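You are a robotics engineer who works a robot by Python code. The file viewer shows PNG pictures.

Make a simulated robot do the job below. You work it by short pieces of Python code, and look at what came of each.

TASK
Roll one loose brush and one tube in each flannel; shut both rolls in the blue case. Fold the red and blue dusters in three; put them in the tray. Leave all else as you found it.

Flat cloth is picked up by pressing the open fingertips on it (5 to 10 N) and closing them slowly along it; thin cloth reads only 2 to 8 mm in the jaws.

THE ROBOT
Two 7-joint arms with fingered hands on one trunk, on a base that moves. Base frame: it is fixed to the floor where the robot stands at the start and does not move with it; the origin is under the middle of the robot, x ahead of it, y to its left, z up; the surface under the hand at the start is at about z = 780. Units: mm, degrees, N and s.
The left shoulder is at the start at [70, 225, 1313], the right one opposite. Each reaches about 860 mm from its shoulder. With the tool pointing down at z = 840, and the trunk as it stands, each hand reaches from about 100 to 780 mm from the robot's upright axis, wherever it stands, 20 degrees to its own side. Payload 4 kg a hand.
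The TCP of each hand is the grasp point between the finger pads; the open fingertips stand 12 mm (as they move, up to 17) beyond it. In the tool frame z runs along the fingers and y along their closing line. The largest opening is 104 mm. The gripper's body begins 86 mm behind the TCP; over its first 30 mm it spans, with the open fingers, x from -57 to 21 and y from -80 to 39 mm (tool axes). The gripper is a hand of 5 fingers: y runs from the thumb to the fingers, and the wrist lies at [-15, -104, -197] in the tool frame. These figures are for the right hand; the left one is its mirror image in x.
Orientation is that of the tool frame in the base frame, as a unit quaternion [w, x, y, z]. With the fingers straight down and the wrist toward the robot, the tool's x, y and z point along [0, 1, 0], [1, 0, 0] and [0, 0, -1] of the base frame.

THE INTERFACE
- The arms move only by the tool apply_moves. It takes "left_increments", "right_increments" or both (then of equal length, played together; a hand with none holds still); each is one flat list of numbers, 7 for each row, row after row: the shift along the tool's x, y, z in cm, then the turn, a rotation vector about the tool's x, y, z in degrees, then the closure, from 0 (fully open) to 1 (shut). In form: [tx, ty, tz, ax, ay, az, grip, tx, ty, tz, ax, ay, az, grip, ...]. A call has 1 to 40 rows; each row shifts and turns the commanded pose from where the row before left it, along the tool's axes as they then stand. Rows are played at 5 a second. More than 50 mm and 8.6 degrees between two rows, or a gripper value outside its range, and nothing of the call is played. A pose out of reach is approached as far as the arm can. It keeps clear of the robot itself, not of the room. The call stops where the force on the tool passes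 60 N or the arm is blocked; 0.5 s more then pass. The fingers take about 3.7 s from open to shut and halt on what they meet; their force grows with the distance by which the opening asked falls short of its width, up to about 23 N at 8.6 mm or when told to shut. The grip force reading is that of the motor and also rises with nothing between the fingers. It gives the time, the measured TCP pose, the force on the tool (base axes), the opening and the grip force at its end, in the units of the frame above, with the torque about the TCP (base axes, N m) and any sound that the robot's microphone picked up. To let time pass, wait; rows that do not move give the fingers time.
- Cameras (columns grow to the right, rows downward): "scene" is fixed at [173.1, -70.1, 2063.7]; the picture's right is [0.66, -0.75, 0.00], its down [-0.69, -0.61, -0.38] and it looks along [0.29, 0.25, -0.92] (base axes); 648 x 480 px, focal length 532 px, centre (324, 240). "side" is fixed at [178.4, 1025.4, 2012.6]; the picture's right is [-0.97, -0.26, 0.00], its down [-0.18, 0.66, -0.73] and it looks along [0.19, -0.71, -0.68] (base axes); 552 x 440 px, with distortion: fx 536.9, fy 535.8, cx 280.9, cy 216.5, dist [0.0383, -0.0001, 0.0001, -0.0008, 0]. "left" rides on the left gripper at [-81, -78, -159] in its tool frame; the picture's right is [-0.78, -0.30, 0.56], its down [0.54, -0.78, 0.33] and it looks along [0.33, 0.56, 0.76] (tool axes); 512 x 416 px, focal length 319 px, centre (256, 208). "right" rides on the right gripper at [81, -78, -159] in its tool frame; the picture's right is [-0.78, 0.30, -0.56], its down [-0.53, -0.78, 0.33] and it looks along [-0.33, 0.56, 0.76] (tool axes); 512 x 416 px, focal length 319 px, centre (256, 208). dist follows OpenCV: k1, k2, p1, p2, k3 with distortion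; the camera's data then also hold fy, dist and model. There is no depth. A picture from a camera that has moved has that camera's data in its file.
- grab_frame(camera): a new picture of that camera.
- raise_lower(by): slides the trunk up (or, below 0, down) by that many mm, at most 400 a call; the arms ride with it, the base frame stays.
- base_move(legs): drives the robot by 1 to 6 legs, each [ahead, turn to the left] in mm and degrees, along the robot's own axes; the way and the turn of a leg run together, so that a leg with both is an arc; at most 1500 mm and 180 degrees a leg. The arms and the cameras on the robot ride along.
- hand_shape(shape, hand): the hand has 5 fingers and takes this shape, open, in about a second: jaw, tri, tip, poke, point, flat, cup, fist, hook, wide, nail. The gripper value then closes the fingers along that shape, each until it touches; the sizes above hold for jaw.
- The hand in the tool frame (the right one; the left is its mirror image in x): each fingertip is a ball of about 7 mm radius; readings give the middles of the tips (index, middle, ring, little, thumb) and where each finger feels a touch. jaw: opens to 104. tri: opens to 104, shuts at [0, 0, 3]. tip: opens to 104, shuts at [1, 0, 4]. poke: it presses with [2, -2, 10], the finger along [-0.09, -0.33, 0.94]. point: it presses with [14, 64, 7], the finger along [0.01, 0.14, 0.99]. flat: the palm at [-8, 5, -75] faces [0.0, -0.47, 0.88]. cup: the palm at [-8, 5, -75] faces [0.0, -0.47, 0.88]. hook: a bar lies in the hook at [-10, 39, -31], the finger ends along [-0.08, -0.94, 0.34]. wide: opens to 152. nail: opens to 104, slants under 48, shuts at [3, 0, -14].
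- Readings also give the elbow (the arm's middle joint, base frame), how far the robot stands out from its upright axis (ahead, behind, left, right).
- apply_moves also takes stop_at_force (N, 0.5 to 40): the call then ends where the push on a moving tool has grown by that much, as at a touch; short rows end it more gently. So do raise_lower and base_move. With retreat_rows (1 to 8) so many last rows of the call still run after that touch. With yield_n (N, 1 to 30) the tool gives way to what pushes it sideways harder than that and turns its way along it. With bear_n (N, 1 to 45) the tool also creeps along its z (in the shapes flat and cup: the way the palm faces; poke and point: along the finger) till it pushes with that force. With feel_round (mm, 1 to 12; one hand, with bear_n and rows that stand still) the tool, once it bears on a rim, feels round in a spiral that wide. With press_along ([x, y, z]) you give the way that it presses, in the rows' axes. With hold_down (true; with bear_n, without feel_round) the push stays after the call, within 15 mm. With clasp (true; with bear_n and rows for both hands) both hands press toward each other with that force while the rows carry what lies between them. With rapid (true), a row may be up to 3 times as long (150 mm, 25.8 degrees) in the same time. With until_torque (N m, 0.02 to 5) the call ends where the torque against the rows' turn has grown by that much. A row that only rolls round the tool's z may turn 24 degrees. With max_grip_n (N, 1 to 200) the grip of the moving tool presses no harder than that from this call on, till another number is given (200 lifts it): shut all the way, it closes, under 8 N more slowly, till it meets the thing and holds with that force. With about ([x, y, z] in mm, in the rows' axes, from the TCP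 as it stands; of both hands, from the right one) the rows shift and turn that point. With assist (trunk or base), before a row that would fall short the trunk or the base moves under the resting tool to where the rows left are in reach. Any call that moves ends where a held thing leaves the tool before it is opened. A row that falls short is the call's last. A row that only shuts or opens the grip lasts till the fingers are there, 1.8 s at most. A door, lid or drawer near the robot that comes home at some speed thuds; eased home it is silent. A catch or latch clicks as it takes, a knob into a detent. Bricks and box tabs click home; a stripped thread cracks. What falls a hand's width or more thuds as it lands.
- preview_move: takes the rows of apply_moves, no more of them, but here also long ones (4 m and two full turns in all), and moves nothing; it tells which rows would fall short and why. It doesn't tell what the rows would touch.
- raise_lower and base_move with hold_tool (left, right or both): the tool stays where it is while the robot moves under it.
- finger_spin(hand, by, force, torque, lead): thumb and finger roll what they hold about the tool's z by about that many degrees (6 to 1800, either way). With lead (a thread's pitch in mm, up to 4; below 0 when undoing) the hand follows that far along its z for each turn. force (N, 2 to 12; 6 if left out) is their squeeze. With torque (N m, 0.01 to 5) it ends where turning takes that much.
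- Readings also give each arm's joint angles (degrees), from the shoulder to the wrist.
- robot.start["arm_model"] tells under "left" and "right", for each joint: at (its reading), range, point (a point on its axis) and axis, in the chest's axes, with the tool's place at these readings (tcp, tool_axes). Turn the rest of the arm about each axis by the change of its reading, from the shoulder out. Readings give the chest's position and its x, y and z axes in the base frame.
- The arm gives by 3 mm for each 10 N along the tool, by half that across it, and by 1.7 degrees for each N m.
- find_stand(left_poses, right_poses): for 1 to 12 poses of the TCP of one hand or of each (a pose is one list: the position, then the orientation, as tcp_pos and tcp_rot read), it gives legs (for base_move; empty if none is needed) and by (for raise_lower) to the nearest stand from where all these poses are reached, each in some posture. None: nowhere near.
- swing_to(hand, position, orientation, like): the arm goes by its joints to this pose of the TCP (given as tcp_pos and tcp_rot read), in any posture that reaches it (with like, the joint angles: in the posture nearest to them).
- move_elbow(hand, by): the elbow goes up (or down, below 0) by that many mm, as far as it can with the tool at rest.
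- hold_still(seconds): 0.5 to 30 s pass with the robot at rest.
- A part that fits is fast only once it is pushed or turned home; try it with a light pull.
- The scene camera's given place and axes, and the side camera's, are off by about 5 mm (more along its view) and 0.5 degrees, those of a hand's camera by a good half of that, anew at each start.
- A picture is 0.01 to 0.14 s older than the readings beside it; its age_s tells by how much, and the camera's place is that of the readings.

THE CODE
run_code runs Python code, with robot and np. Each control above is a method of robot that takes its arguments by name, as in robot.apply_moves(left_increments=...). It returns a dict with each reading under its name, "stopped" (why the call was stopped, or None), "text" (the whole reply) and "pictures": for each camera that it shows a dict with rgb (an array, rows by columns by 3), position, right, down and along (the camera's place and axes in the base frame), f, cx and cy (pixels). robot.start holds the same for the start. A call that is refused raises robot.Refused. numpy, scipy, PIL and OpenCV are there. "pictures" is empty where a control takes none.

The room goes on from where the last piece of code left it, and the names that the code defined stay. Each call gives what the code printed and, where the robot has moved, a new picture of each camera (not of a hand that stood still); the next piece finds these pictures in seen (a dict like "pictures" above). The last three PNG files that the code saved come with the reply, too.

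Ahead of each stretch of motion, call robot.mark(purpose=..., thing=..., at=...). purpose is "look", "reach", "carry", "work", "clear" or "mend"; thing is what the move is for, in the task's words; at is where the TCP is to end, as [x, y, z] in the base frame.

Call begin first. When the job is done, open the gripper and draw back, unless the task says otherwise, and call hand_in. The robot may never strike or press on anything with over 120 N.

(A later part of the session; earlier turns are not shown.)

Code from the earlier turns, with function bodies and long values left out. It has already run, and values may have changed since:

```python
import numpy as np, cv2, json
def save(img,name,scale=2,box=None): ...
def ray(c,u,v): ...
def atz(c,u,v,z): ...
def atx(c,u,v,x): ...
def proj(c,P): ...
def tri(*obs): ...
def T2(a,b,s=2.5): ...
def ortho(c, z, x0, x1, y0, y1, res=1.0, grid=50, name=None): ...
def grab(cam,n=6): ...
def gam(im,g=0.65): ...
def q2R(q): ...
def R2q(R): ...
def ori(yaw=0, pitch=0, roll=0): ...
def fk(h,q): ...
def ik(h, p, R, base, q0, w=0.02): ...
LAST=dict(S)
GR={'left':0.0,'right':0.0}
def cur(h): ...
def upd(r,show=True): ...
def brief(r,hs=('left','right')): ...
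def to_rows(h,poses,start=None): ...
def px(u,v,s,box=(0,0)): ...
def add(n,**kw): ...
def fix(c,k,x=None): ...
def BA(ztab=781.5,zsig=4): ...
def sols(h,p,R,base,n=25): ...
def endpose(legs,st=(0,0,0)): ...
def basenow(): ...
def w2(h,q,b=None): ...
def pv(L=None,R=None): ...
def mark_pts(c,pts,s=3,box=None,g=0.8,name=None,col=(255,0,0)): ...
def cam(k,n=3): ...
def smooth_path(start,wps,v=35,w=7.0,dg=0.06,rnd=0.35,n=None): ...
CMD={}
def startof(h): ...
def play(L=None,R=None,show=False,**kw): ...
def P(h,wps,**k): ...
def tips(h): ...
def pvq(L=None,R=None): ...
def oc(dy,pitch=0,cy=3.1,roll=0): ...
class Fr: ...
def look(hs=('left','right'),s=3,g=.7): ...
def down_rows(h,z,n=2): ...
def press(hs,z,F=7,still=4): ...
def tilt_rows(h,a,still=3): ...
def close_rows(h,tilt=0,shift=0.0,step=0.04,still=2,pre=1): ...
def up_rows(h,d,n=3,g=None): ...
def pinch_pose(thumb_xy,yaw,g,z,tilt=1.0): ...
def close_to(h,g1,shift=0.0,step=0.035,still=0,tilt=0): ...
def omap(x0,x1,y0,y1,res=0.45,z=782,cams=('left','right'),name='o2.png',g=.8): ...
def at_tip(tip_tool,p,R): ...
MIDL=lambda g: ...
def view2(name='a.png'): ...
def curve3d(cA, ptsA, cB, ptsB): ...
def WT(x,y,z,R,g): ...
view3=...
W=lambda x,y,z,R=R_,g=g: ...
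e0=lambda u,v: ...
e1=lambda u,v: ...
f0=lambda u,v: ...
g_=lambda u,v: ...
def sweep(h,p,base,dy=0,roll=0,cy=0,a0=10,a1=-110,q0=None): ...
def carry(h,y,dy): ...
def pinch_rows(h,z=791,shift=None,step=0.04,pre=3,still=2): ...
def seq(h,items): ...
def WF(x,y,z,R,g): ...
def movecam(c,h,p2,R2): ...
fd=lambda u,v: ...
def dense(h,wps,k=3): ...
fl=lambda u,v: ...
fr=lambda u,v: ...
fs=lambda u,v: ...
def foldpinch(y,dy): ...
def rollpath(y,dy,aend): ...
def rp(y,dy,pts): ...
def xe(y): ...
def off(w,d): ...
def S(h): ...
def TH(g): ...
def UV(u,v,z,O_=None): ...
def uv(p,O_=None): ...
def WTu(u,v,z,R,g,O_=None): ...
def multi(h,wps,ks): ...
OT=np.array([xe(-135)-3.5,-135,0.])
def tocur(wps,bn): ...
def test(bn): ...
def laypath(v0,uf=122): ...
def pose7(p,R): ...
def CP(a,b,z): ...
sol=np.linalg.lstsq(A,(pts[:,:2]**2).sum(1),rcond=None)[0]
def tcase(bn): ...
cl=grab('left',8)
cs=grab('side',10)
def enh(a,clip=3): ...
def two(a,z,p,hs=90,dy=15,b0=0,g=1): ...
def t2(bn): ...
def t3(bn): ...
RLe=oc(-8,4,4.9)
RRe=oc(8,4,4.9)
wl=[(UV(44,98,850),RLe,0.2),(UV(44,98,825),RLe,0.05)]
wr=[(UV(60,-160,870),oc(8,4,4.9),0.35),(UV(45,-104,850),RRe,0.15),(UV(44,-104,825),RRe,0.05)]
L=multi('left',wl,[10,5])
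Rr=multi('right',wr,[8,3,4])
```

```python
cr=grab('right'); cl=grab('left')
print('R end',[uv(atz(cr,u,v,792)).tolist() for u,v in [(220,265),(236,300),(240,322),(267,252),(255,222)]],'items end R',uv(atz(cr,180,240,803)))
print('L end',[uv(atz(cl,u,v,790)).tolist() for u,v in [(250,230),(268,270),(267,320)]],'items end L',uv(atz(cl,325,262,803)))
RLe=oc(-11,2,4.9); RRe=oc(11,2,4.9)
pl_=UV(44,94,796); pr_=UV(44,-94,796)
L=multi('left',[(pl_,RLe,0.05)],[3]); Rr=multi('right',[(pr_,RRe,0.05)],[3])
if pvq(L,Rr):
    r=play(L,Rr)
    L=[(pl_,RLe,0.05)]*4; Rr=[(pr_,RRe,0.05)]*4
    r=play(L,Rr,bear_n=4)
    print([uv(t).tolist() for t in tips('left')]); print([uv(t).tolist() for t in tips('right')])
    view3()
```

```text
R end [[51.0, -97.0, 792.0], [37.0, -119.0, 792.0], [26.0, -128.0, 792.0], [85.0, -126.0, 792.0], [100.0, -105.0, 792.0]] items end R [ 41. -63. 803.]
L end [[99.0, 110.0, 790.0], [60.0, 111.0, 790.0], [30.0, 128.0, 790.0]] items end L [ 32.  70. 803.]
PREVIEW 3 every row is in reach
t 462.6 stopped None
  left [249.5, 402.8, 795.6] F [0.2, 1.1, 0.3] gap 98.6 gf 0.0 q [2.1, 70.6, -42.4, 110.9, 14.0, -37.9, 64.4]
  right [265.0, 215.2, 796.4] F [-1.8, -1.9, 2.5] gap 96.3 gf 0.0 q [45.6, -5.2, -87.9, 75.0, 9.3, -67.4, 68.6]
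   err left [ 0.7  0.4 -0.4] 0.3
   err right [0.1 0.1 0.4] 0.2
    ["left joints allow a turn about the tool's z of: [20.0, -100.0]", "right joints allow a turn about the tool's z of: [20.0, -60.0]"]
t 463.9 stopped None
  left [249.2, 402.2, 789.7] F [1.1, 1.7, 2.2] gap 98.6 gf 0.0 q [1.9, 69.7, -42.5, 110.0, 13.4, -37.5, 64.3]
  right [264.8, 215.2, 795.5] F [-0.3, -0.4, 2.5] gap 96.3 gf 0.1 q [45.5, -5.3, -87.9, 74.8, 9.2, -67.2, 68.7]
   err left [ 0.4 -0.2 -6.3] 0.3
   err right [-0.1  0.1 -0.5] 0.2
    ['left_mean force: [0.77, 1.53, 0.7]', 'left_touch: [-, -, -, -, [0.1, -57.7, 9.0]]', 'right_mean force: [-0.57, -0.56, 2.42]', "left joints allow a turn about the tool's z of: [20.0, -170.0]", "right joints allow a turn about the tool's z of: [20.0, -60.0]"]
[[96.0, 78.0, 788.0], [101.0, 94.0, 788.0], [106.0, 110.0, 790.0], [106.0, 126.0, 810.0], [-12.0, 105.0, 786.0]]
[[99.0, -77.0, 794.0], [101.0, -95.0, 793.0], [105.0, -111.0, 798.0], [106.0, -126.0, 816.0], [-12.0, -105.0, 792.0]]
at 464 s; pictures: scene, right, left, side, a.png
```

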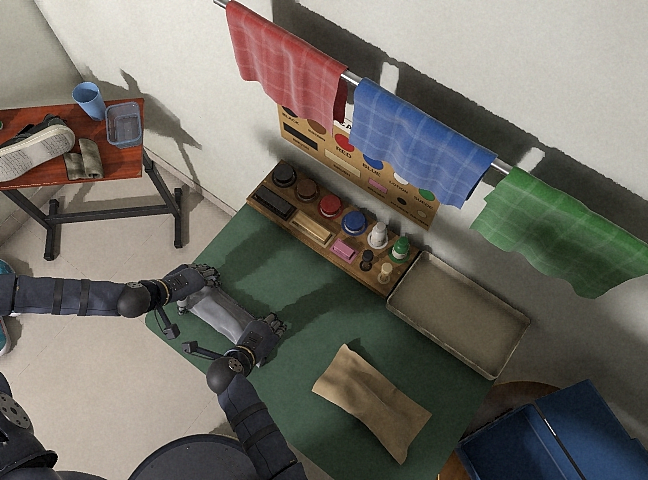

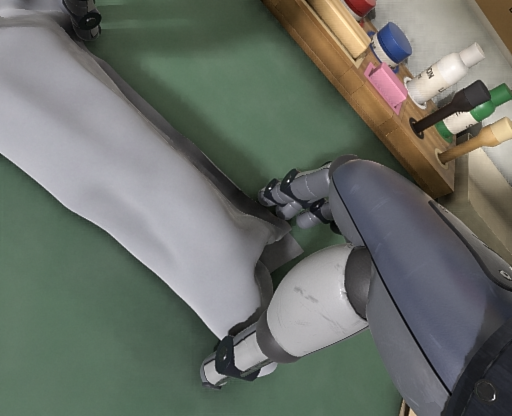

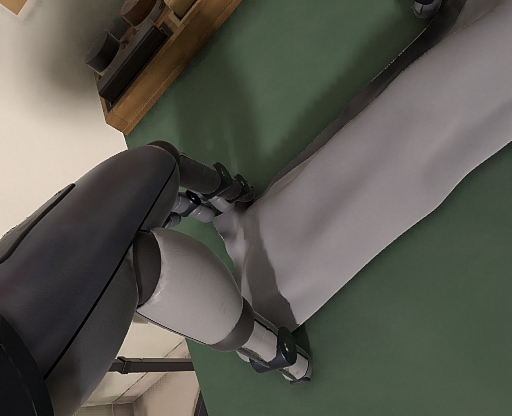

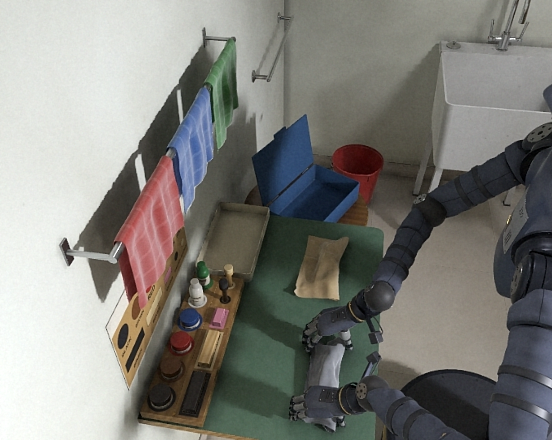

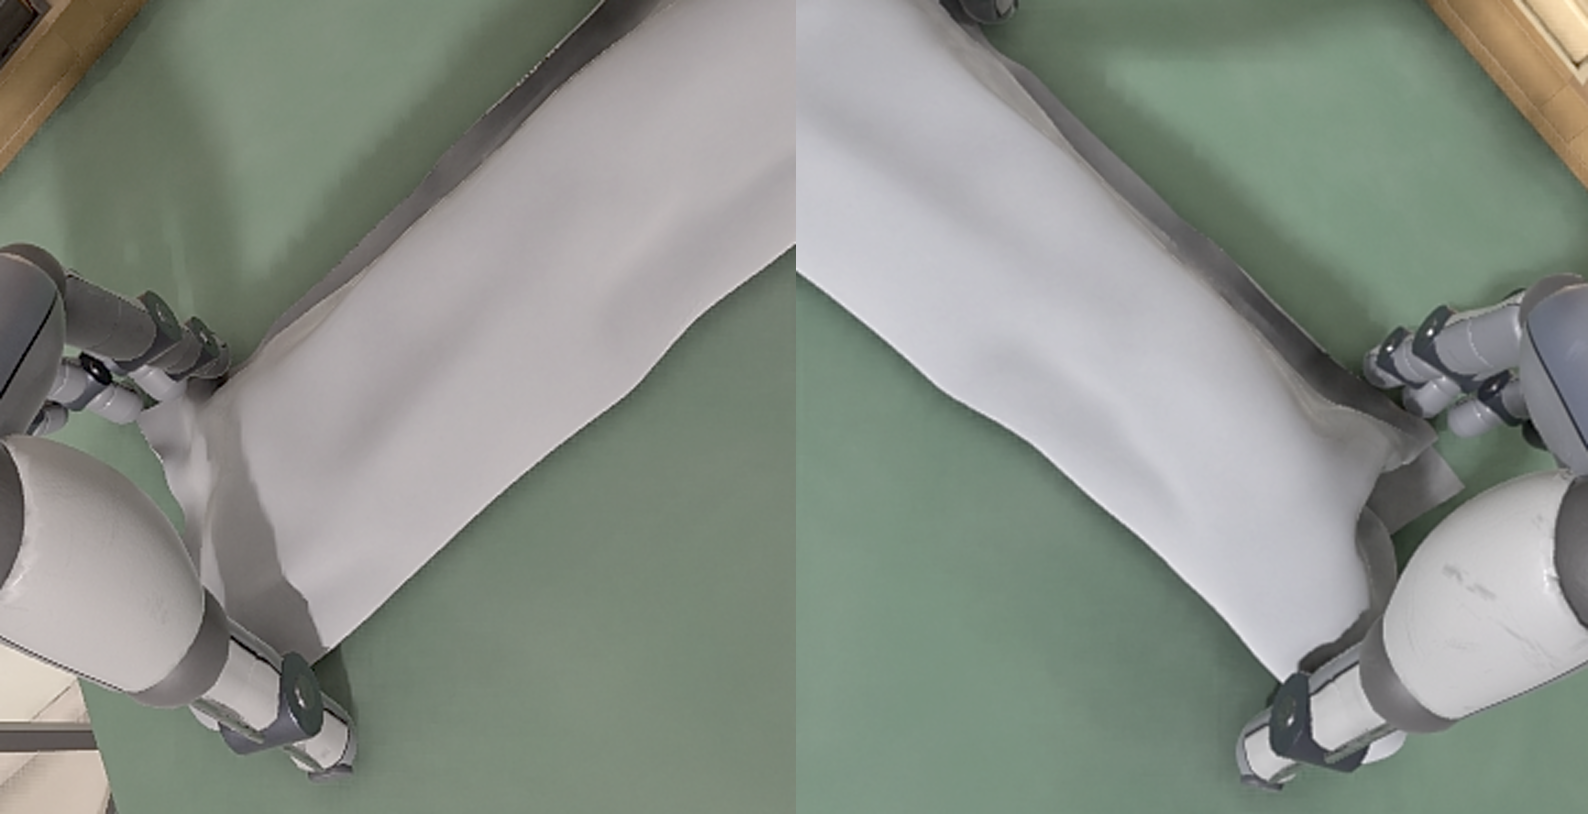

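```python
CMD.clear()
pl2=cur('left')[0]+np.array([0,0,0.7]); pr2=cur('right')[0]+np.array([0,0,-5.0])
gs=[0.05,0.05]+list(np.linspace(0.1,1,18))+[1,1,1]
L=[(pl2,RLe,g) for g in gs]; Rr=[(pr2,RRe,g) for g in gs]
robot.mark(purpose='work', thing='ends of the grey flannel roll', at=[float(x) for x in pr2])
r=play(L,Rr,max_grip_n=200)
print([uv(t).tolist() for t in tips('left')]); print([uv(t).tolist() for t in tips('right')])
view3()
cs=grab('side',8); save(gam(cs['rgb'],0.7),'d.png',7,(270,290,400,440))
```

```text
t 474.9 stopped None
  left [249.1, 402.1, 790.8] F [0.6, 1.5, 1.0] gap 8.1 gf 23.0 q [2.1, 69.9, -42.7, 110.0, 13.9, -37.1, 63.8]
  right [264.5, 216.0, 791.8] F [-0.8, -0.4, 3.1] gap 8.7 gf 22.6 q [45.0, -5.2, -88.0, 74.3, 8.7, -66.2, 68.9]
   err left [-0.1 -0.1  0.4] 0.2
   err right [-0.3  0.8  1.3] 0.5
    ['left_mean force: [0.32, 2.09, 2.57]', 'right_mean force: [-1.3, -0.1, 5.1]', 'right_touch: [[8.4, 14.3, 11.6], -, -, -, -]', "left joints allow a turn about the tool's z of: [20.0, -170.0]", "right joints allow a turn about the tool's z of: [20.0, -60.0]"]
[[55.0, 87.0, 787.0], [57.0, 103.0, 789.0], [57.0, 119.0, 791.0], [62.0, 133.0, 803.0], [44.0, 93.0, 792.0]]
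[[55.0, -85.0, 789.0], [58.0, -101.0, 789.0], [57.0, -118.0, 791.0], [62.0, -133.0, 804.0], [41.0, -92.0, 792.0]]
at 475 s; pictures: scene, right, left, side, a.png, d.png
```

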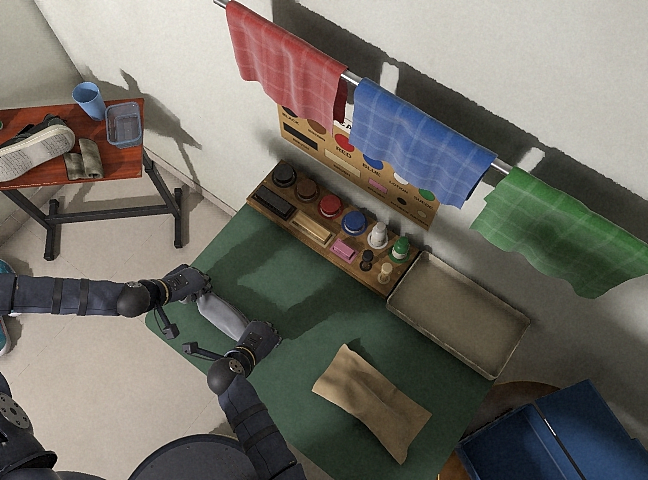

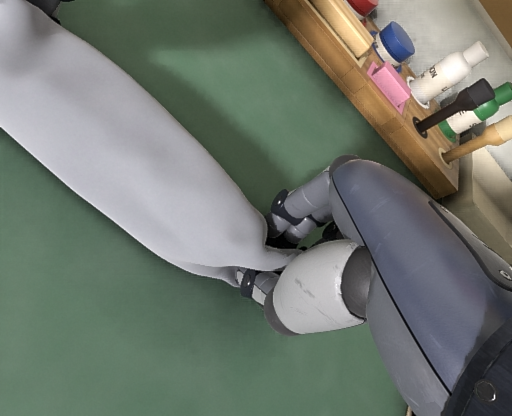

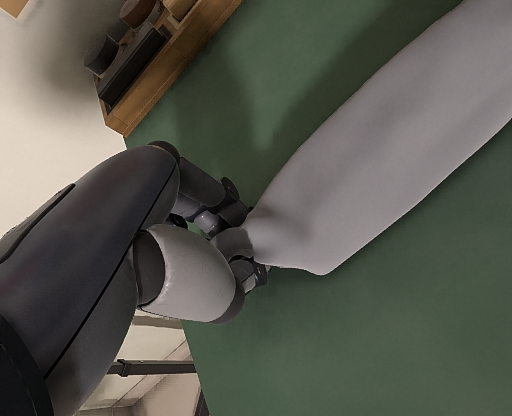

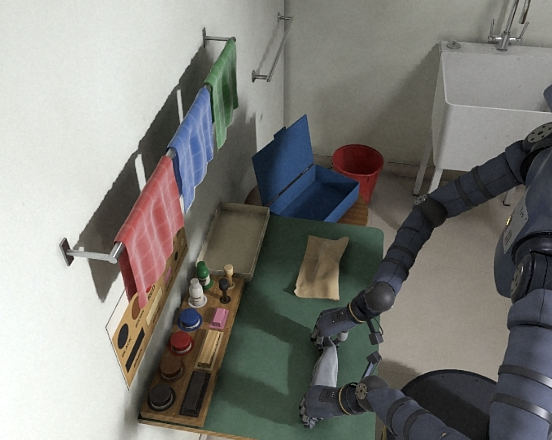

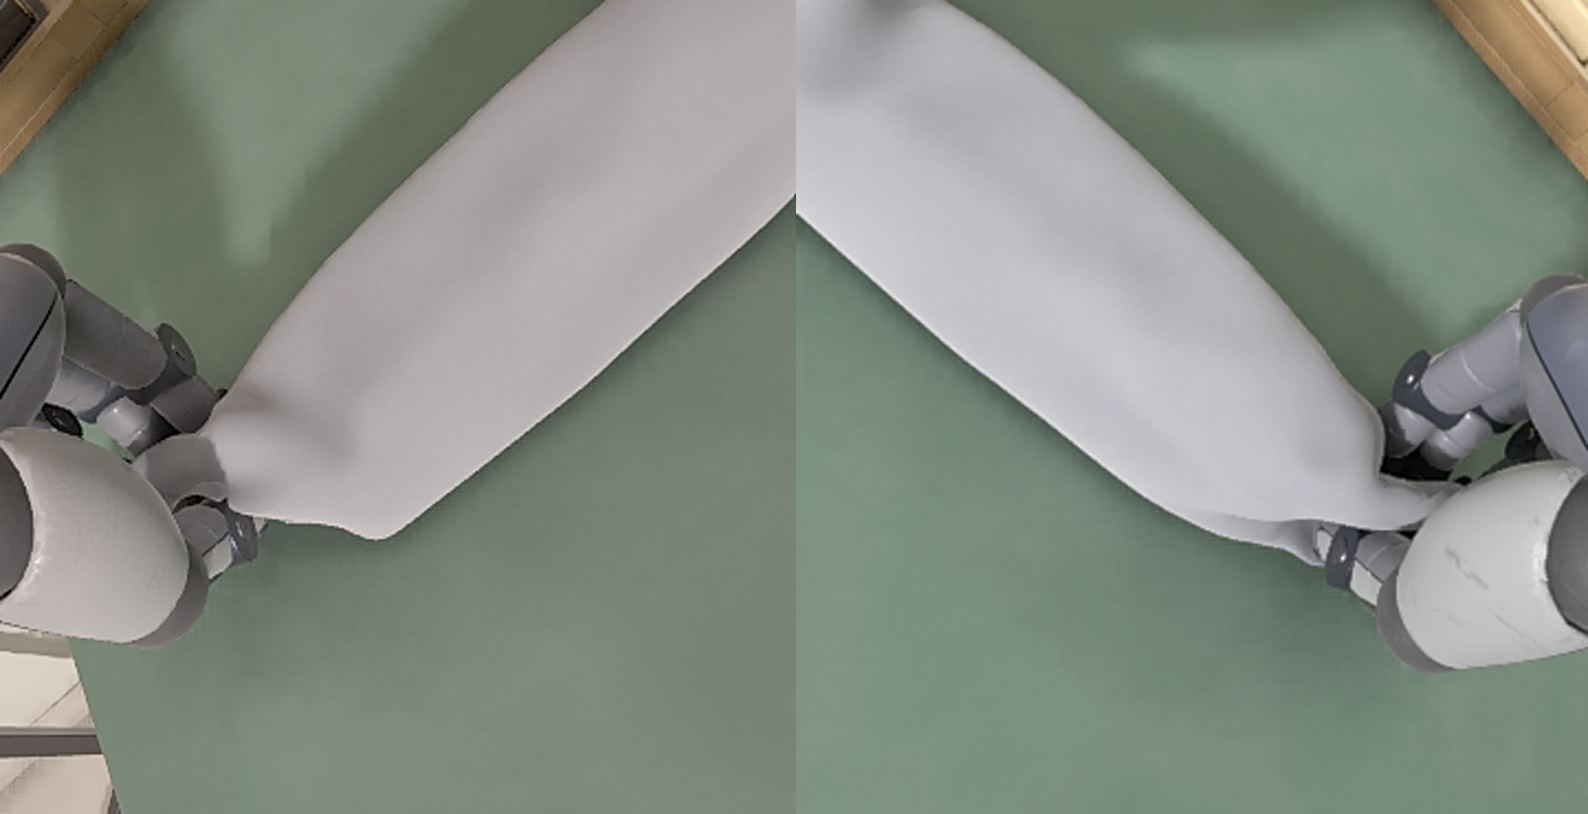

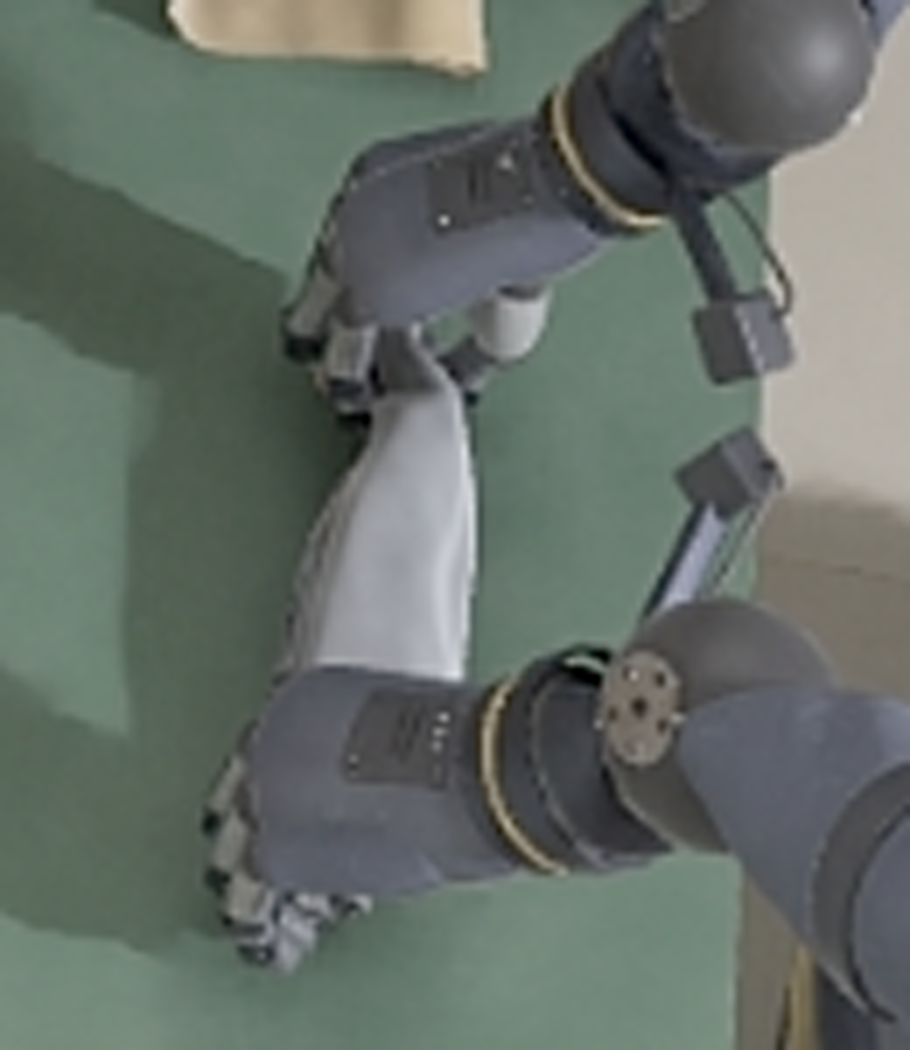

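```python
pl,Rl,_=S('left');pr,Rr,_=S('right')
print(pl,pr)
robot.mark(purpose='carry',thing='grey flannel roll',at=[float(pr[0]),float(pr[1]),830.])
L=smooth_path(S('left'),[(pl+[0,0,38],Rl,1)],n=7)
R=smooth_path(S('right'),[(pr+[0,0,38],Rr,1)],n=7)
r=play(L,R)
view3('a.png')
c=grab('side',4);save(gam(c['rgb'],.8),'b.png',4,(150,130,330,290))
```

```text
[249.2 402.2 790.4] [264.8 215.2 790.5]
t 476.9 stopped None
  left [249.2, 402.4, 827.9] F [-1.2, 1.4, -0.4] gap 3.8 gf 23.3 q [2.9, 75.0, -41.2, 115.6, 18.1, -39.7, 64.1]
  right [264.3, 215.6, 827.8] F [-0.1, -0.1, -0.8] gap 7.0 gf 22.9 q [46.9, -4.4, -85.7, 80.0, 10.8, -71.7, 67.1]
   err left [-0.   0.2 -0.5] 0.2
   err right [-0.5  0.4 -0.7] 0.3
    ["left joints allow a turn about the tool's z of: [20.0, -90.0]", "right joints allow a turn about the tool's z of: [20.0, -110.0]"]
at 477 s; pictures: scene, right, left, side, a.png, b.png
```

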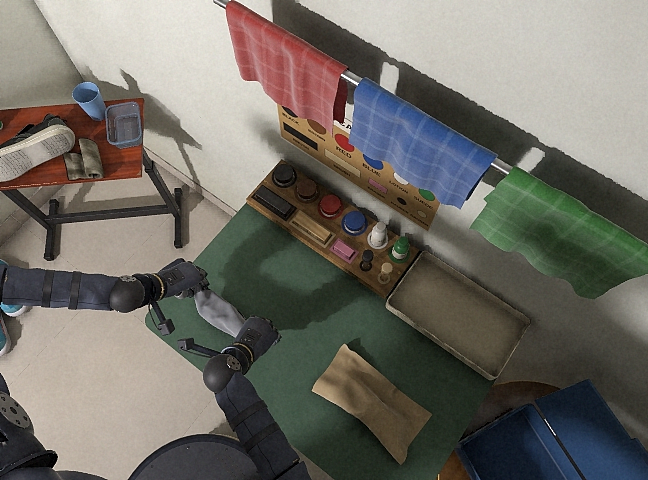

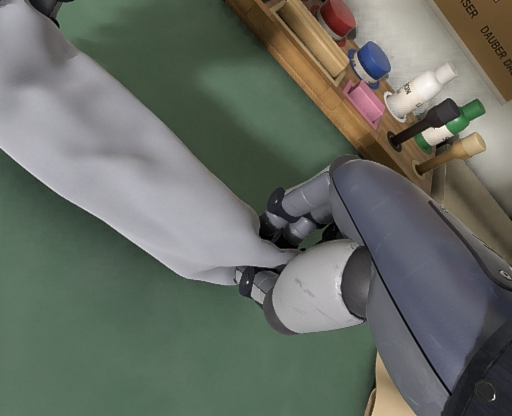

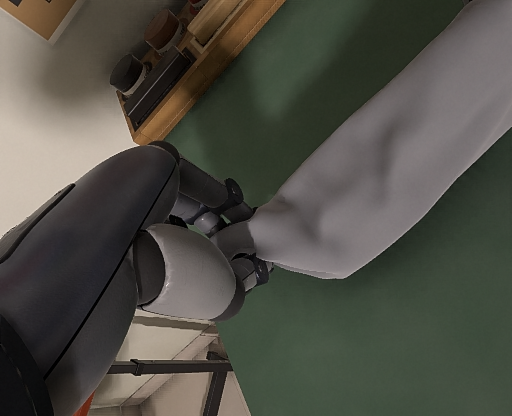

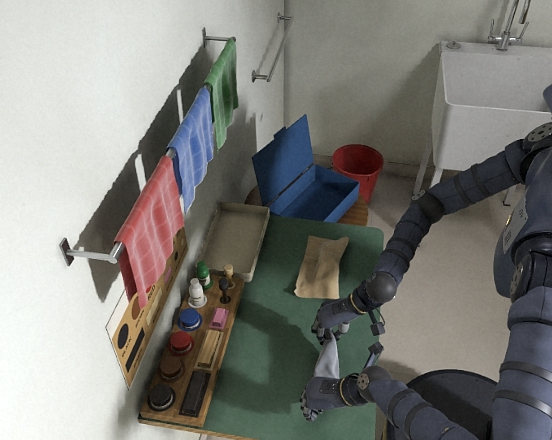

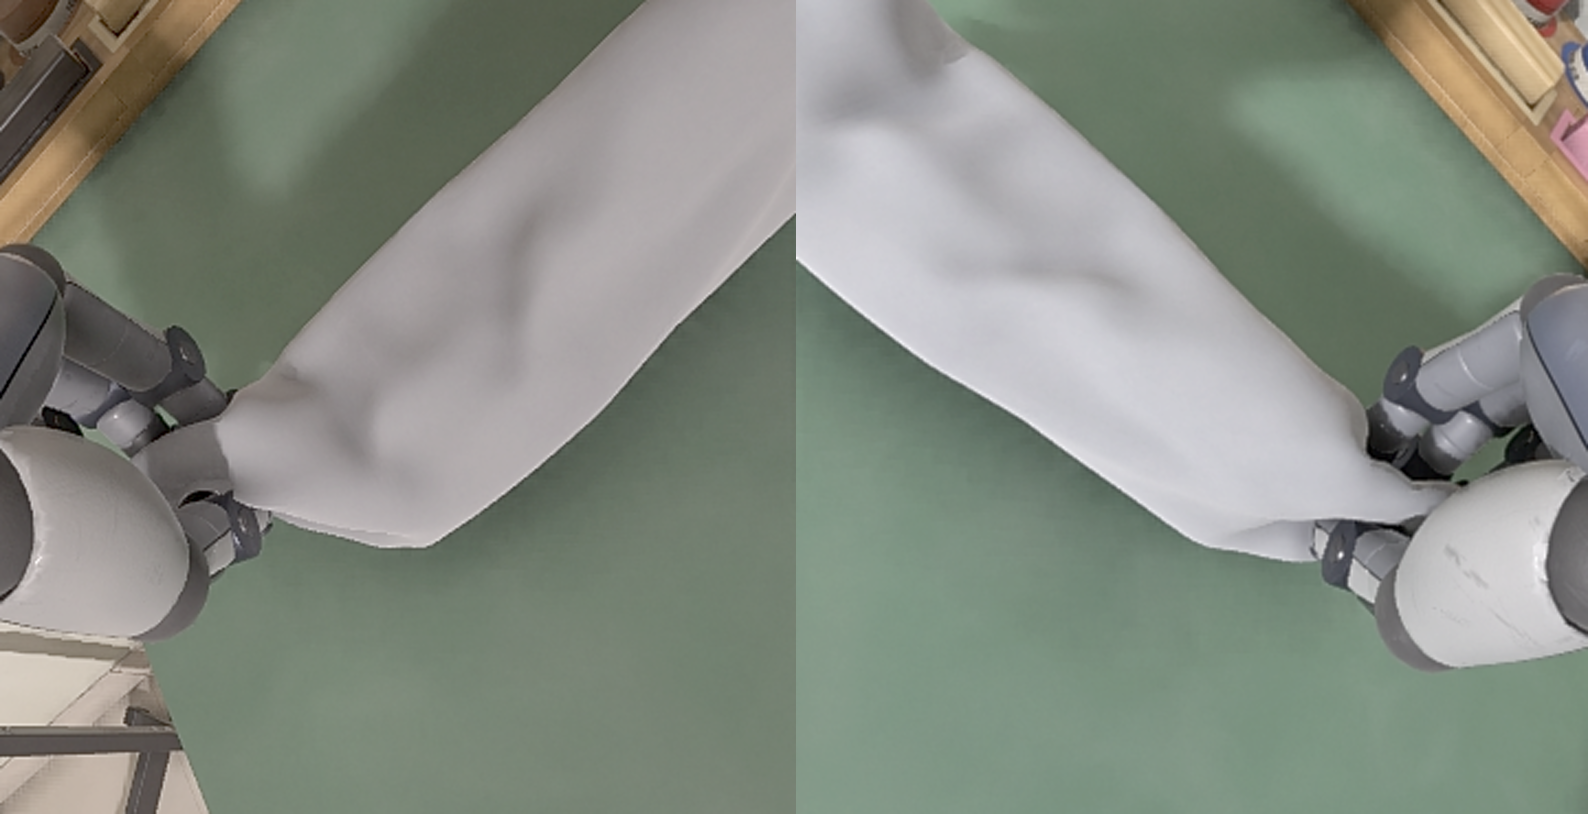

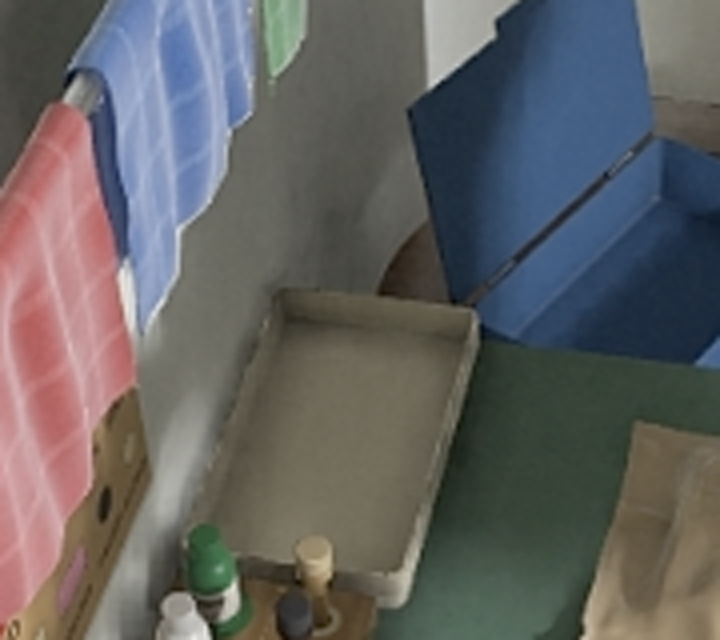

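```python
c=grab('side',4);save(gam(c['rgb'],.8),'b.png',6,(270,290,400,430))
c=grab('scene',4);save(gam(c['rgb'],.8),'c.png',6,(160,250,300,370))
print(basenow(),LAST['robot x, y, heading'])
```

```text
(-212.9, 85.2, -6.3, 1261.3) [-213.3, 88.6, -6.3]
at 477 s; pictures: b.png, c.png
```

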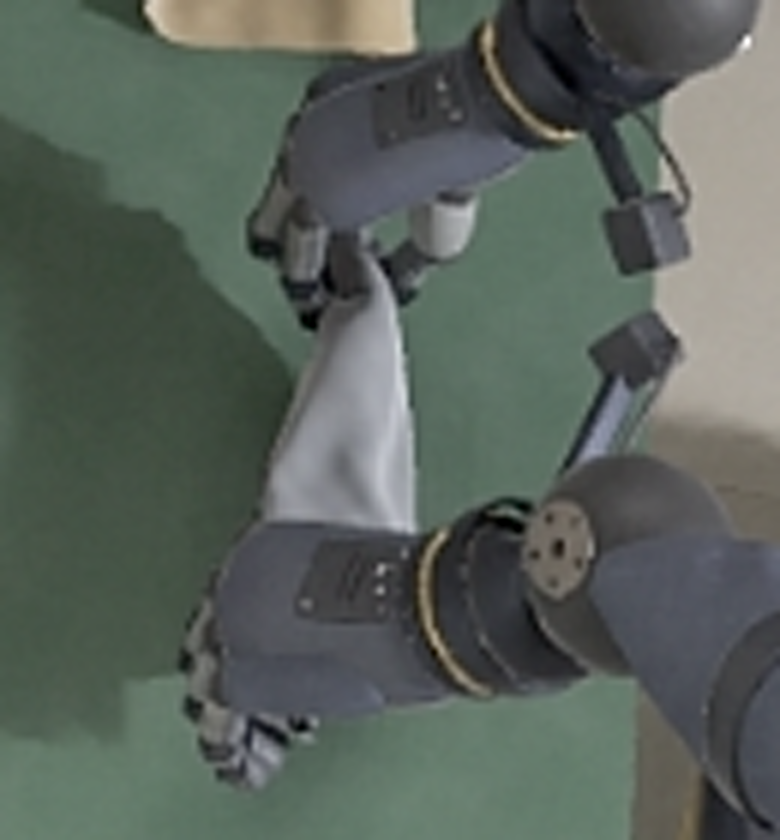

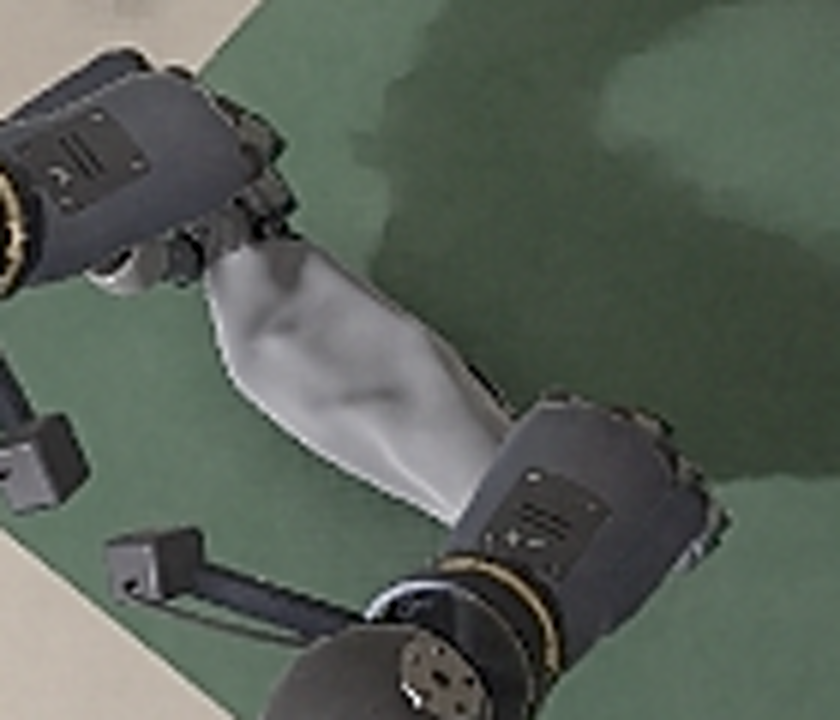

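```python
pl,Rl,_=S('left');pr,Rr,_=S('right')
robot.mark(purpose='carry',thing='grey flannel roll',at=[float(pr[0]),float(pr[1]),885.])
L=smooth_path(S('left'),[(pl+[0,0,55],Rl,1)],n=7)
R=smooth_path(S('right'),[(pr+[0,0,55],Rr,1)],n=7)
r=play(L,R)
view3('a.png')
c=grab('side',4);save(gam(c['rgb'],.8),'b.png',6,(270,270,400,430))
```

```text
t 478.8 stopped None
  left [249.1, 402.2, 882.8] F [1.0, 0.9, -1.3] gap 3.8 gf 22.8 q [4.9, 82.4, -38.9, 122.6, 25.2, -42.4, 64.3]
  right [264.6, 215.3, 882.4] F [-1.2, -0.2, -2.1] gap 7.0 gf 23.2 q [54.0, -3.7, -86.3, 86.6, 17.6, -77.9, 68.9]
   err left [-0.1  0.  -0.6] 0.2
   err right [-0.2  0.1 -1.1] 0.3
    ["left joints allow a turn about the tool's z of: [20.0, -80.0]", "right joints allow a turn about the tool's z of: [30.0, -120.0]"]
at 479 s; pictures: scene, right, left, side, a.png, b.png
```

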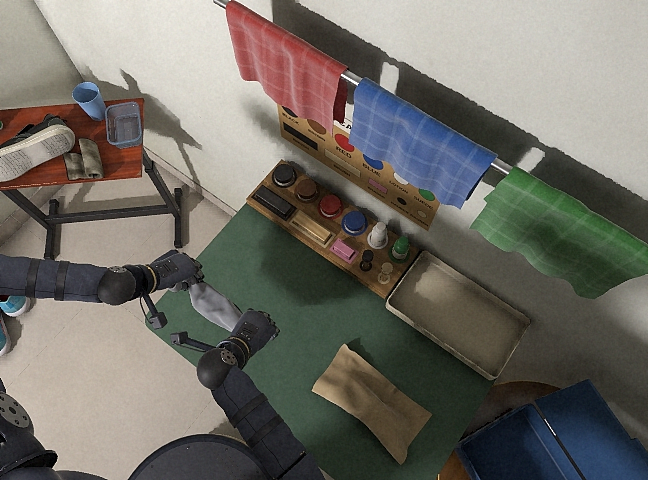

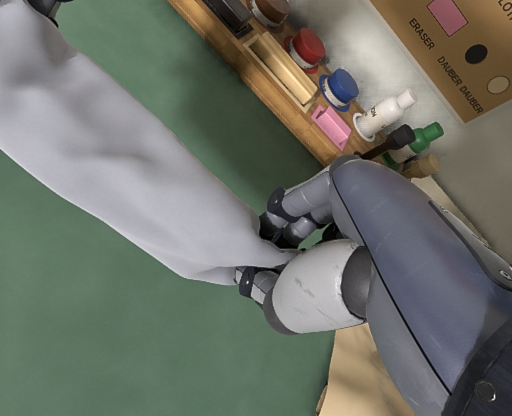

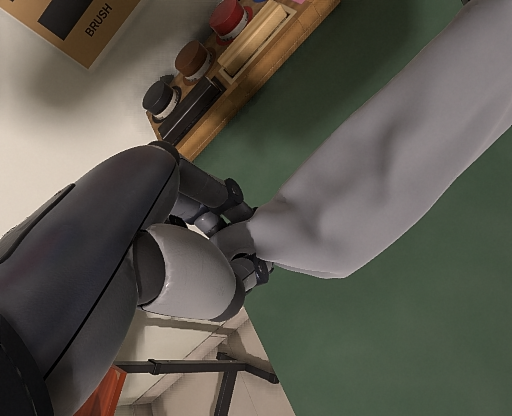

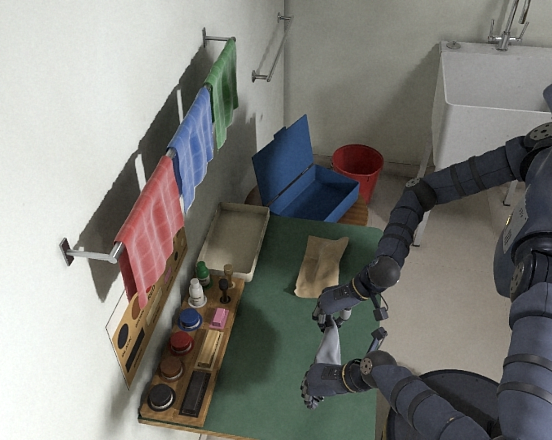

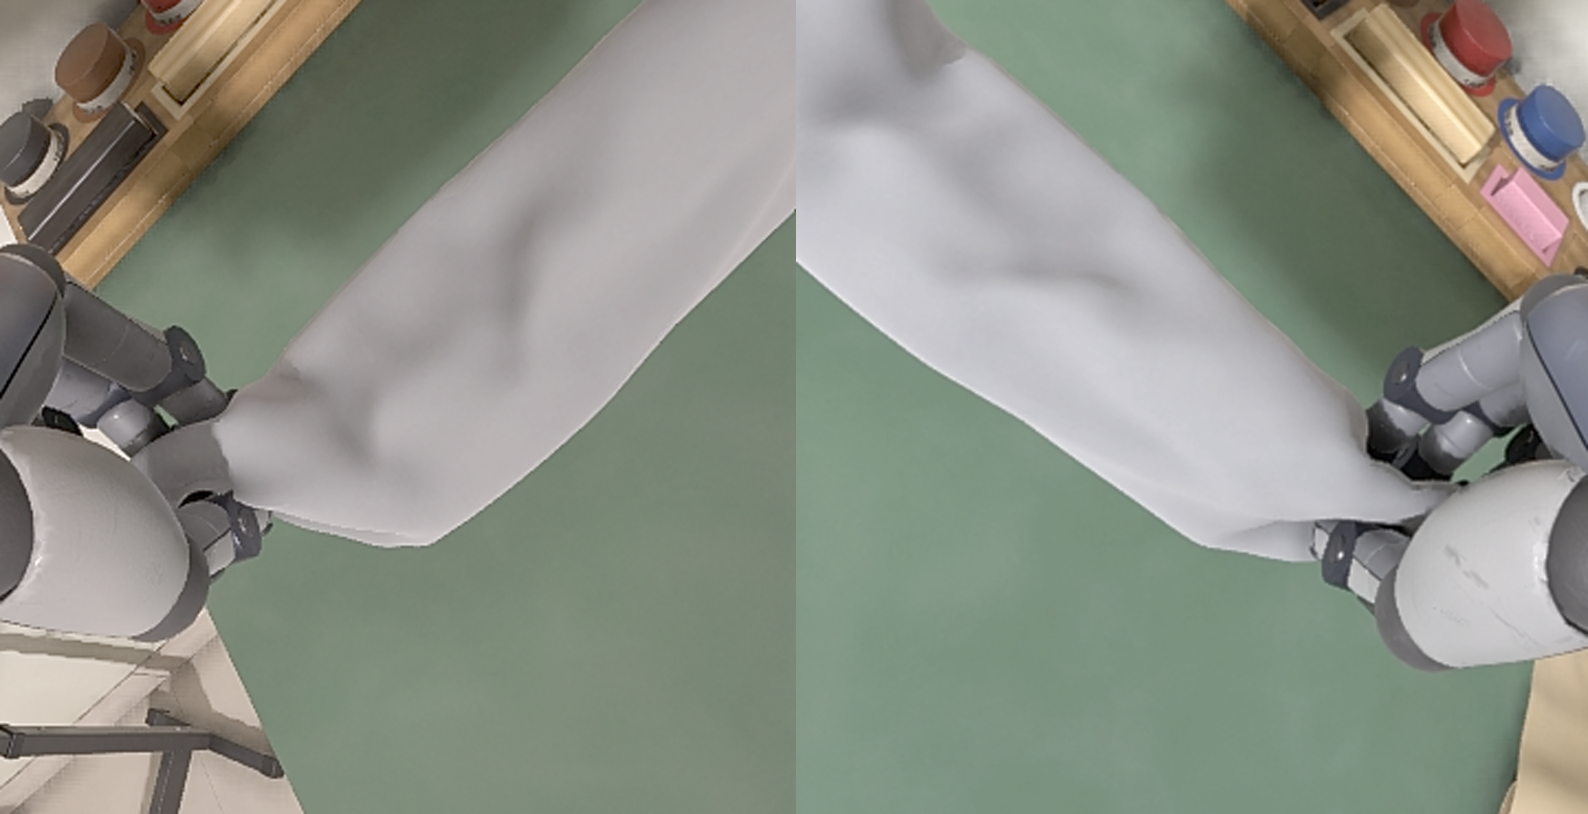

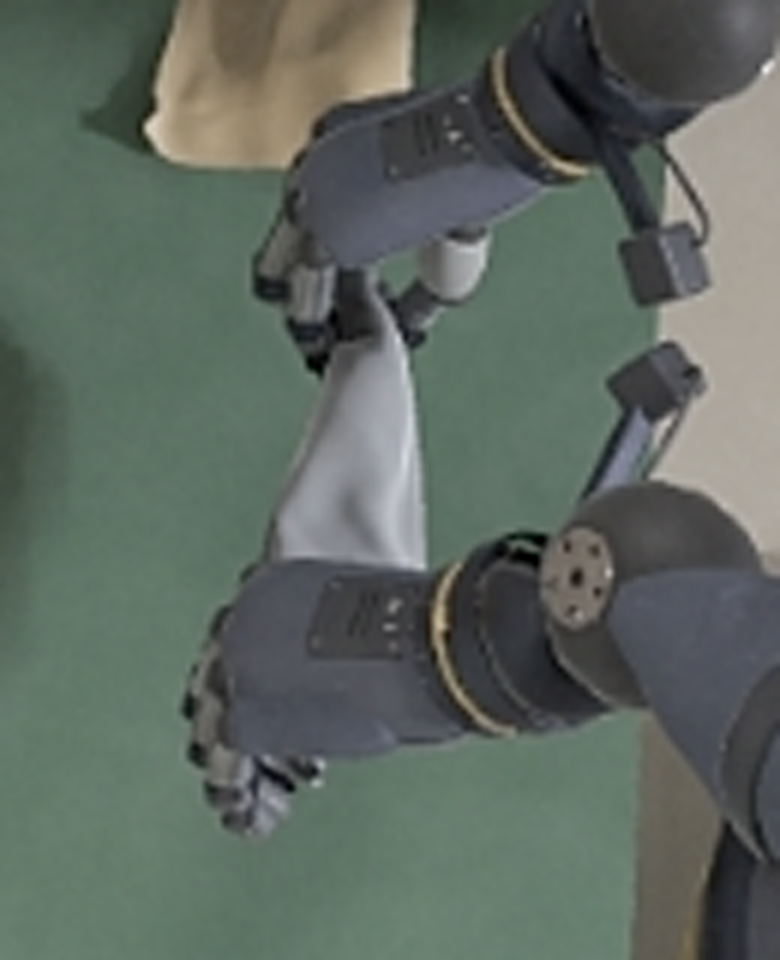

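```python
bx,by,bh=LAST['robot x, y, heading']
tx,ty,th=-80,-260,-18
a=np.degrees(np.arctan2(ty-by,tx-bx));d=np.hypot(tx-bx,ty-by)
print(a,d)
robot.mark(purpose='carry',thing='grey flannel roll',at=[float(x) for x in CP(140,-90,660)])
r=robot.base_move(legs=[[0,a-bh],[d,0],[0,th-a]]);upd(r);CMD.clear()
```

```text
-69.07381126165222 373.21689404420056
t: 522.5
left_tcp_pos: [438.6, -36.1, 883.0]
left_tcp_rot: [0.011, 0.801, 0.598, 0.013]
left_wrist_force: [0.7, 2.0, -0.2]
left_wrist_torque: [-0.27, 0.18, -0.47]
left_finger_gap: 3.8
left_gripper_force: 23.5
left_shape: jaw
left_fingertips: [[-7.6, 11.8, 5.0], [10.5, 9.5, 3.0], [27.4, 6.3, -0.4], [41.0, 7.4, -11.8], [-1.3, -0.5, 0.0]]
left_joint angles: [5.0, 82.4, -38.9, 122.6, 25.3, -42.3, 64.2]
left_elbow: [170.0, 236.0, 1208.0]
right_tcp_pos: [420.6, -223.0, 882.6]
right_tcp_rot: [0.014, 0.672, 0.741, 0.012]
right_wrist_force: [0.0, 0.6, 0.2]
right_wrist_torque: [-0.06, -0.07, 0.05]
right_finger_gap: 7.0
right_gripper_force: 23.5
right_shape: jaw
right_fingertips: [[8.1, 11.4, 4.0], [-10.9, 12.5, 3.6], [-26.6, 6.2, -0.8], [-42.6, 8.8, -11.7], [2.7, -3.1, 0.0]]
right_joint angles: [54.0, -3.7, -86.2, 86.6, 17.6, -77.9, 68.9]
right_elbow: [198.0, -538.0, 1070.0]
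trunk travel left (down, up): [-757.0, 183.0]
robot x, y, heading: [-74.9, -268.8, -16.3]
stands out: [520.0, 270.0, 620.0, 310.0]
chest position: [-72.5, -265.6, 1262.0]
chest axes: [[0.959, -0.2835, -0.0001], [0.2835, 0.959, -0.0005], [0.0002, 0.0004, 1.0]]
at 522 s; pictures: scene, right, left, side
```

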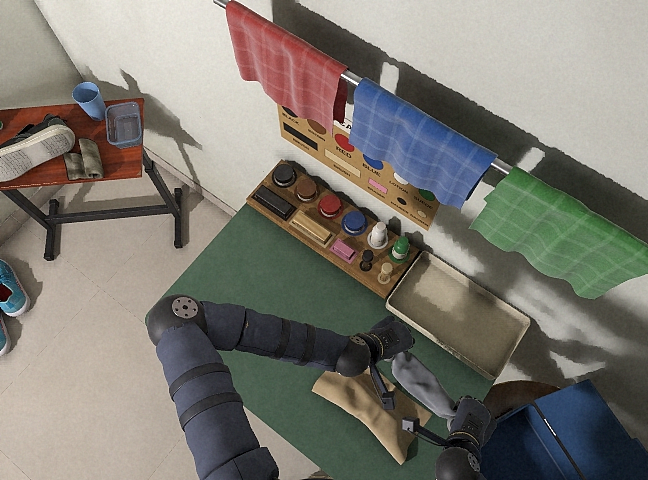

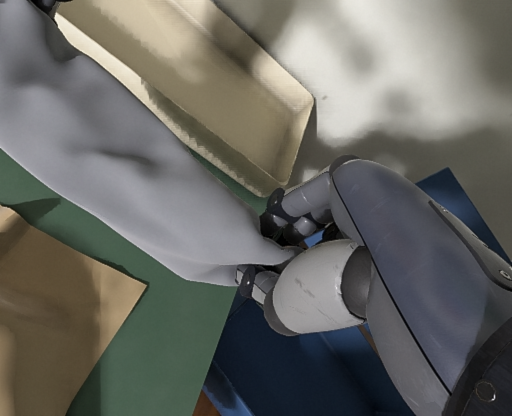

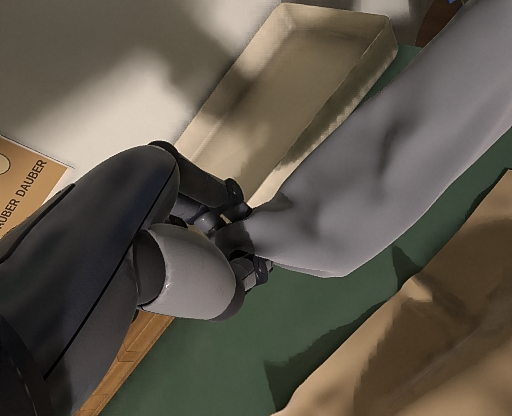

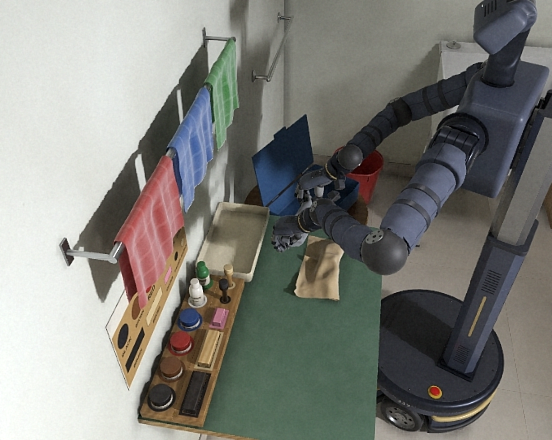

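```python
print(LAST['t'], basenow(), GR, CMD.keys())
pl,Rl,_=S('left');pr,Rr,_=S('right')
print(pl,pr,np.linalg.norm(pl-pr))
for wp in [two(90,870,5,93,11),two(135,740,10,92,12),two(145,665,14,90,14)]:
    print(np.round(wp[0][0]),np.round(wp[1][0]))
c=grab('scene',4);save(gam(c['rgb'],.7),'c.png',4,(380,320,648,480))
```

```text
522.5 (-72.5, -265.6, -16.3, 1262.0) {'left': 1.0, 'right': 1.0} dict_keys([])
[438.6 -36.1 883. ] [ 420.6 -223.   882.6] 187.7651991184735
[ 463. -378.  870.] [ 403. -554.  870.]
[ 506. -393.  740.] [ 446. -567.  740.]
[ 514. -399.  665.] [ 456. -569.  665.]
at 522 s; pictures: c.png
```

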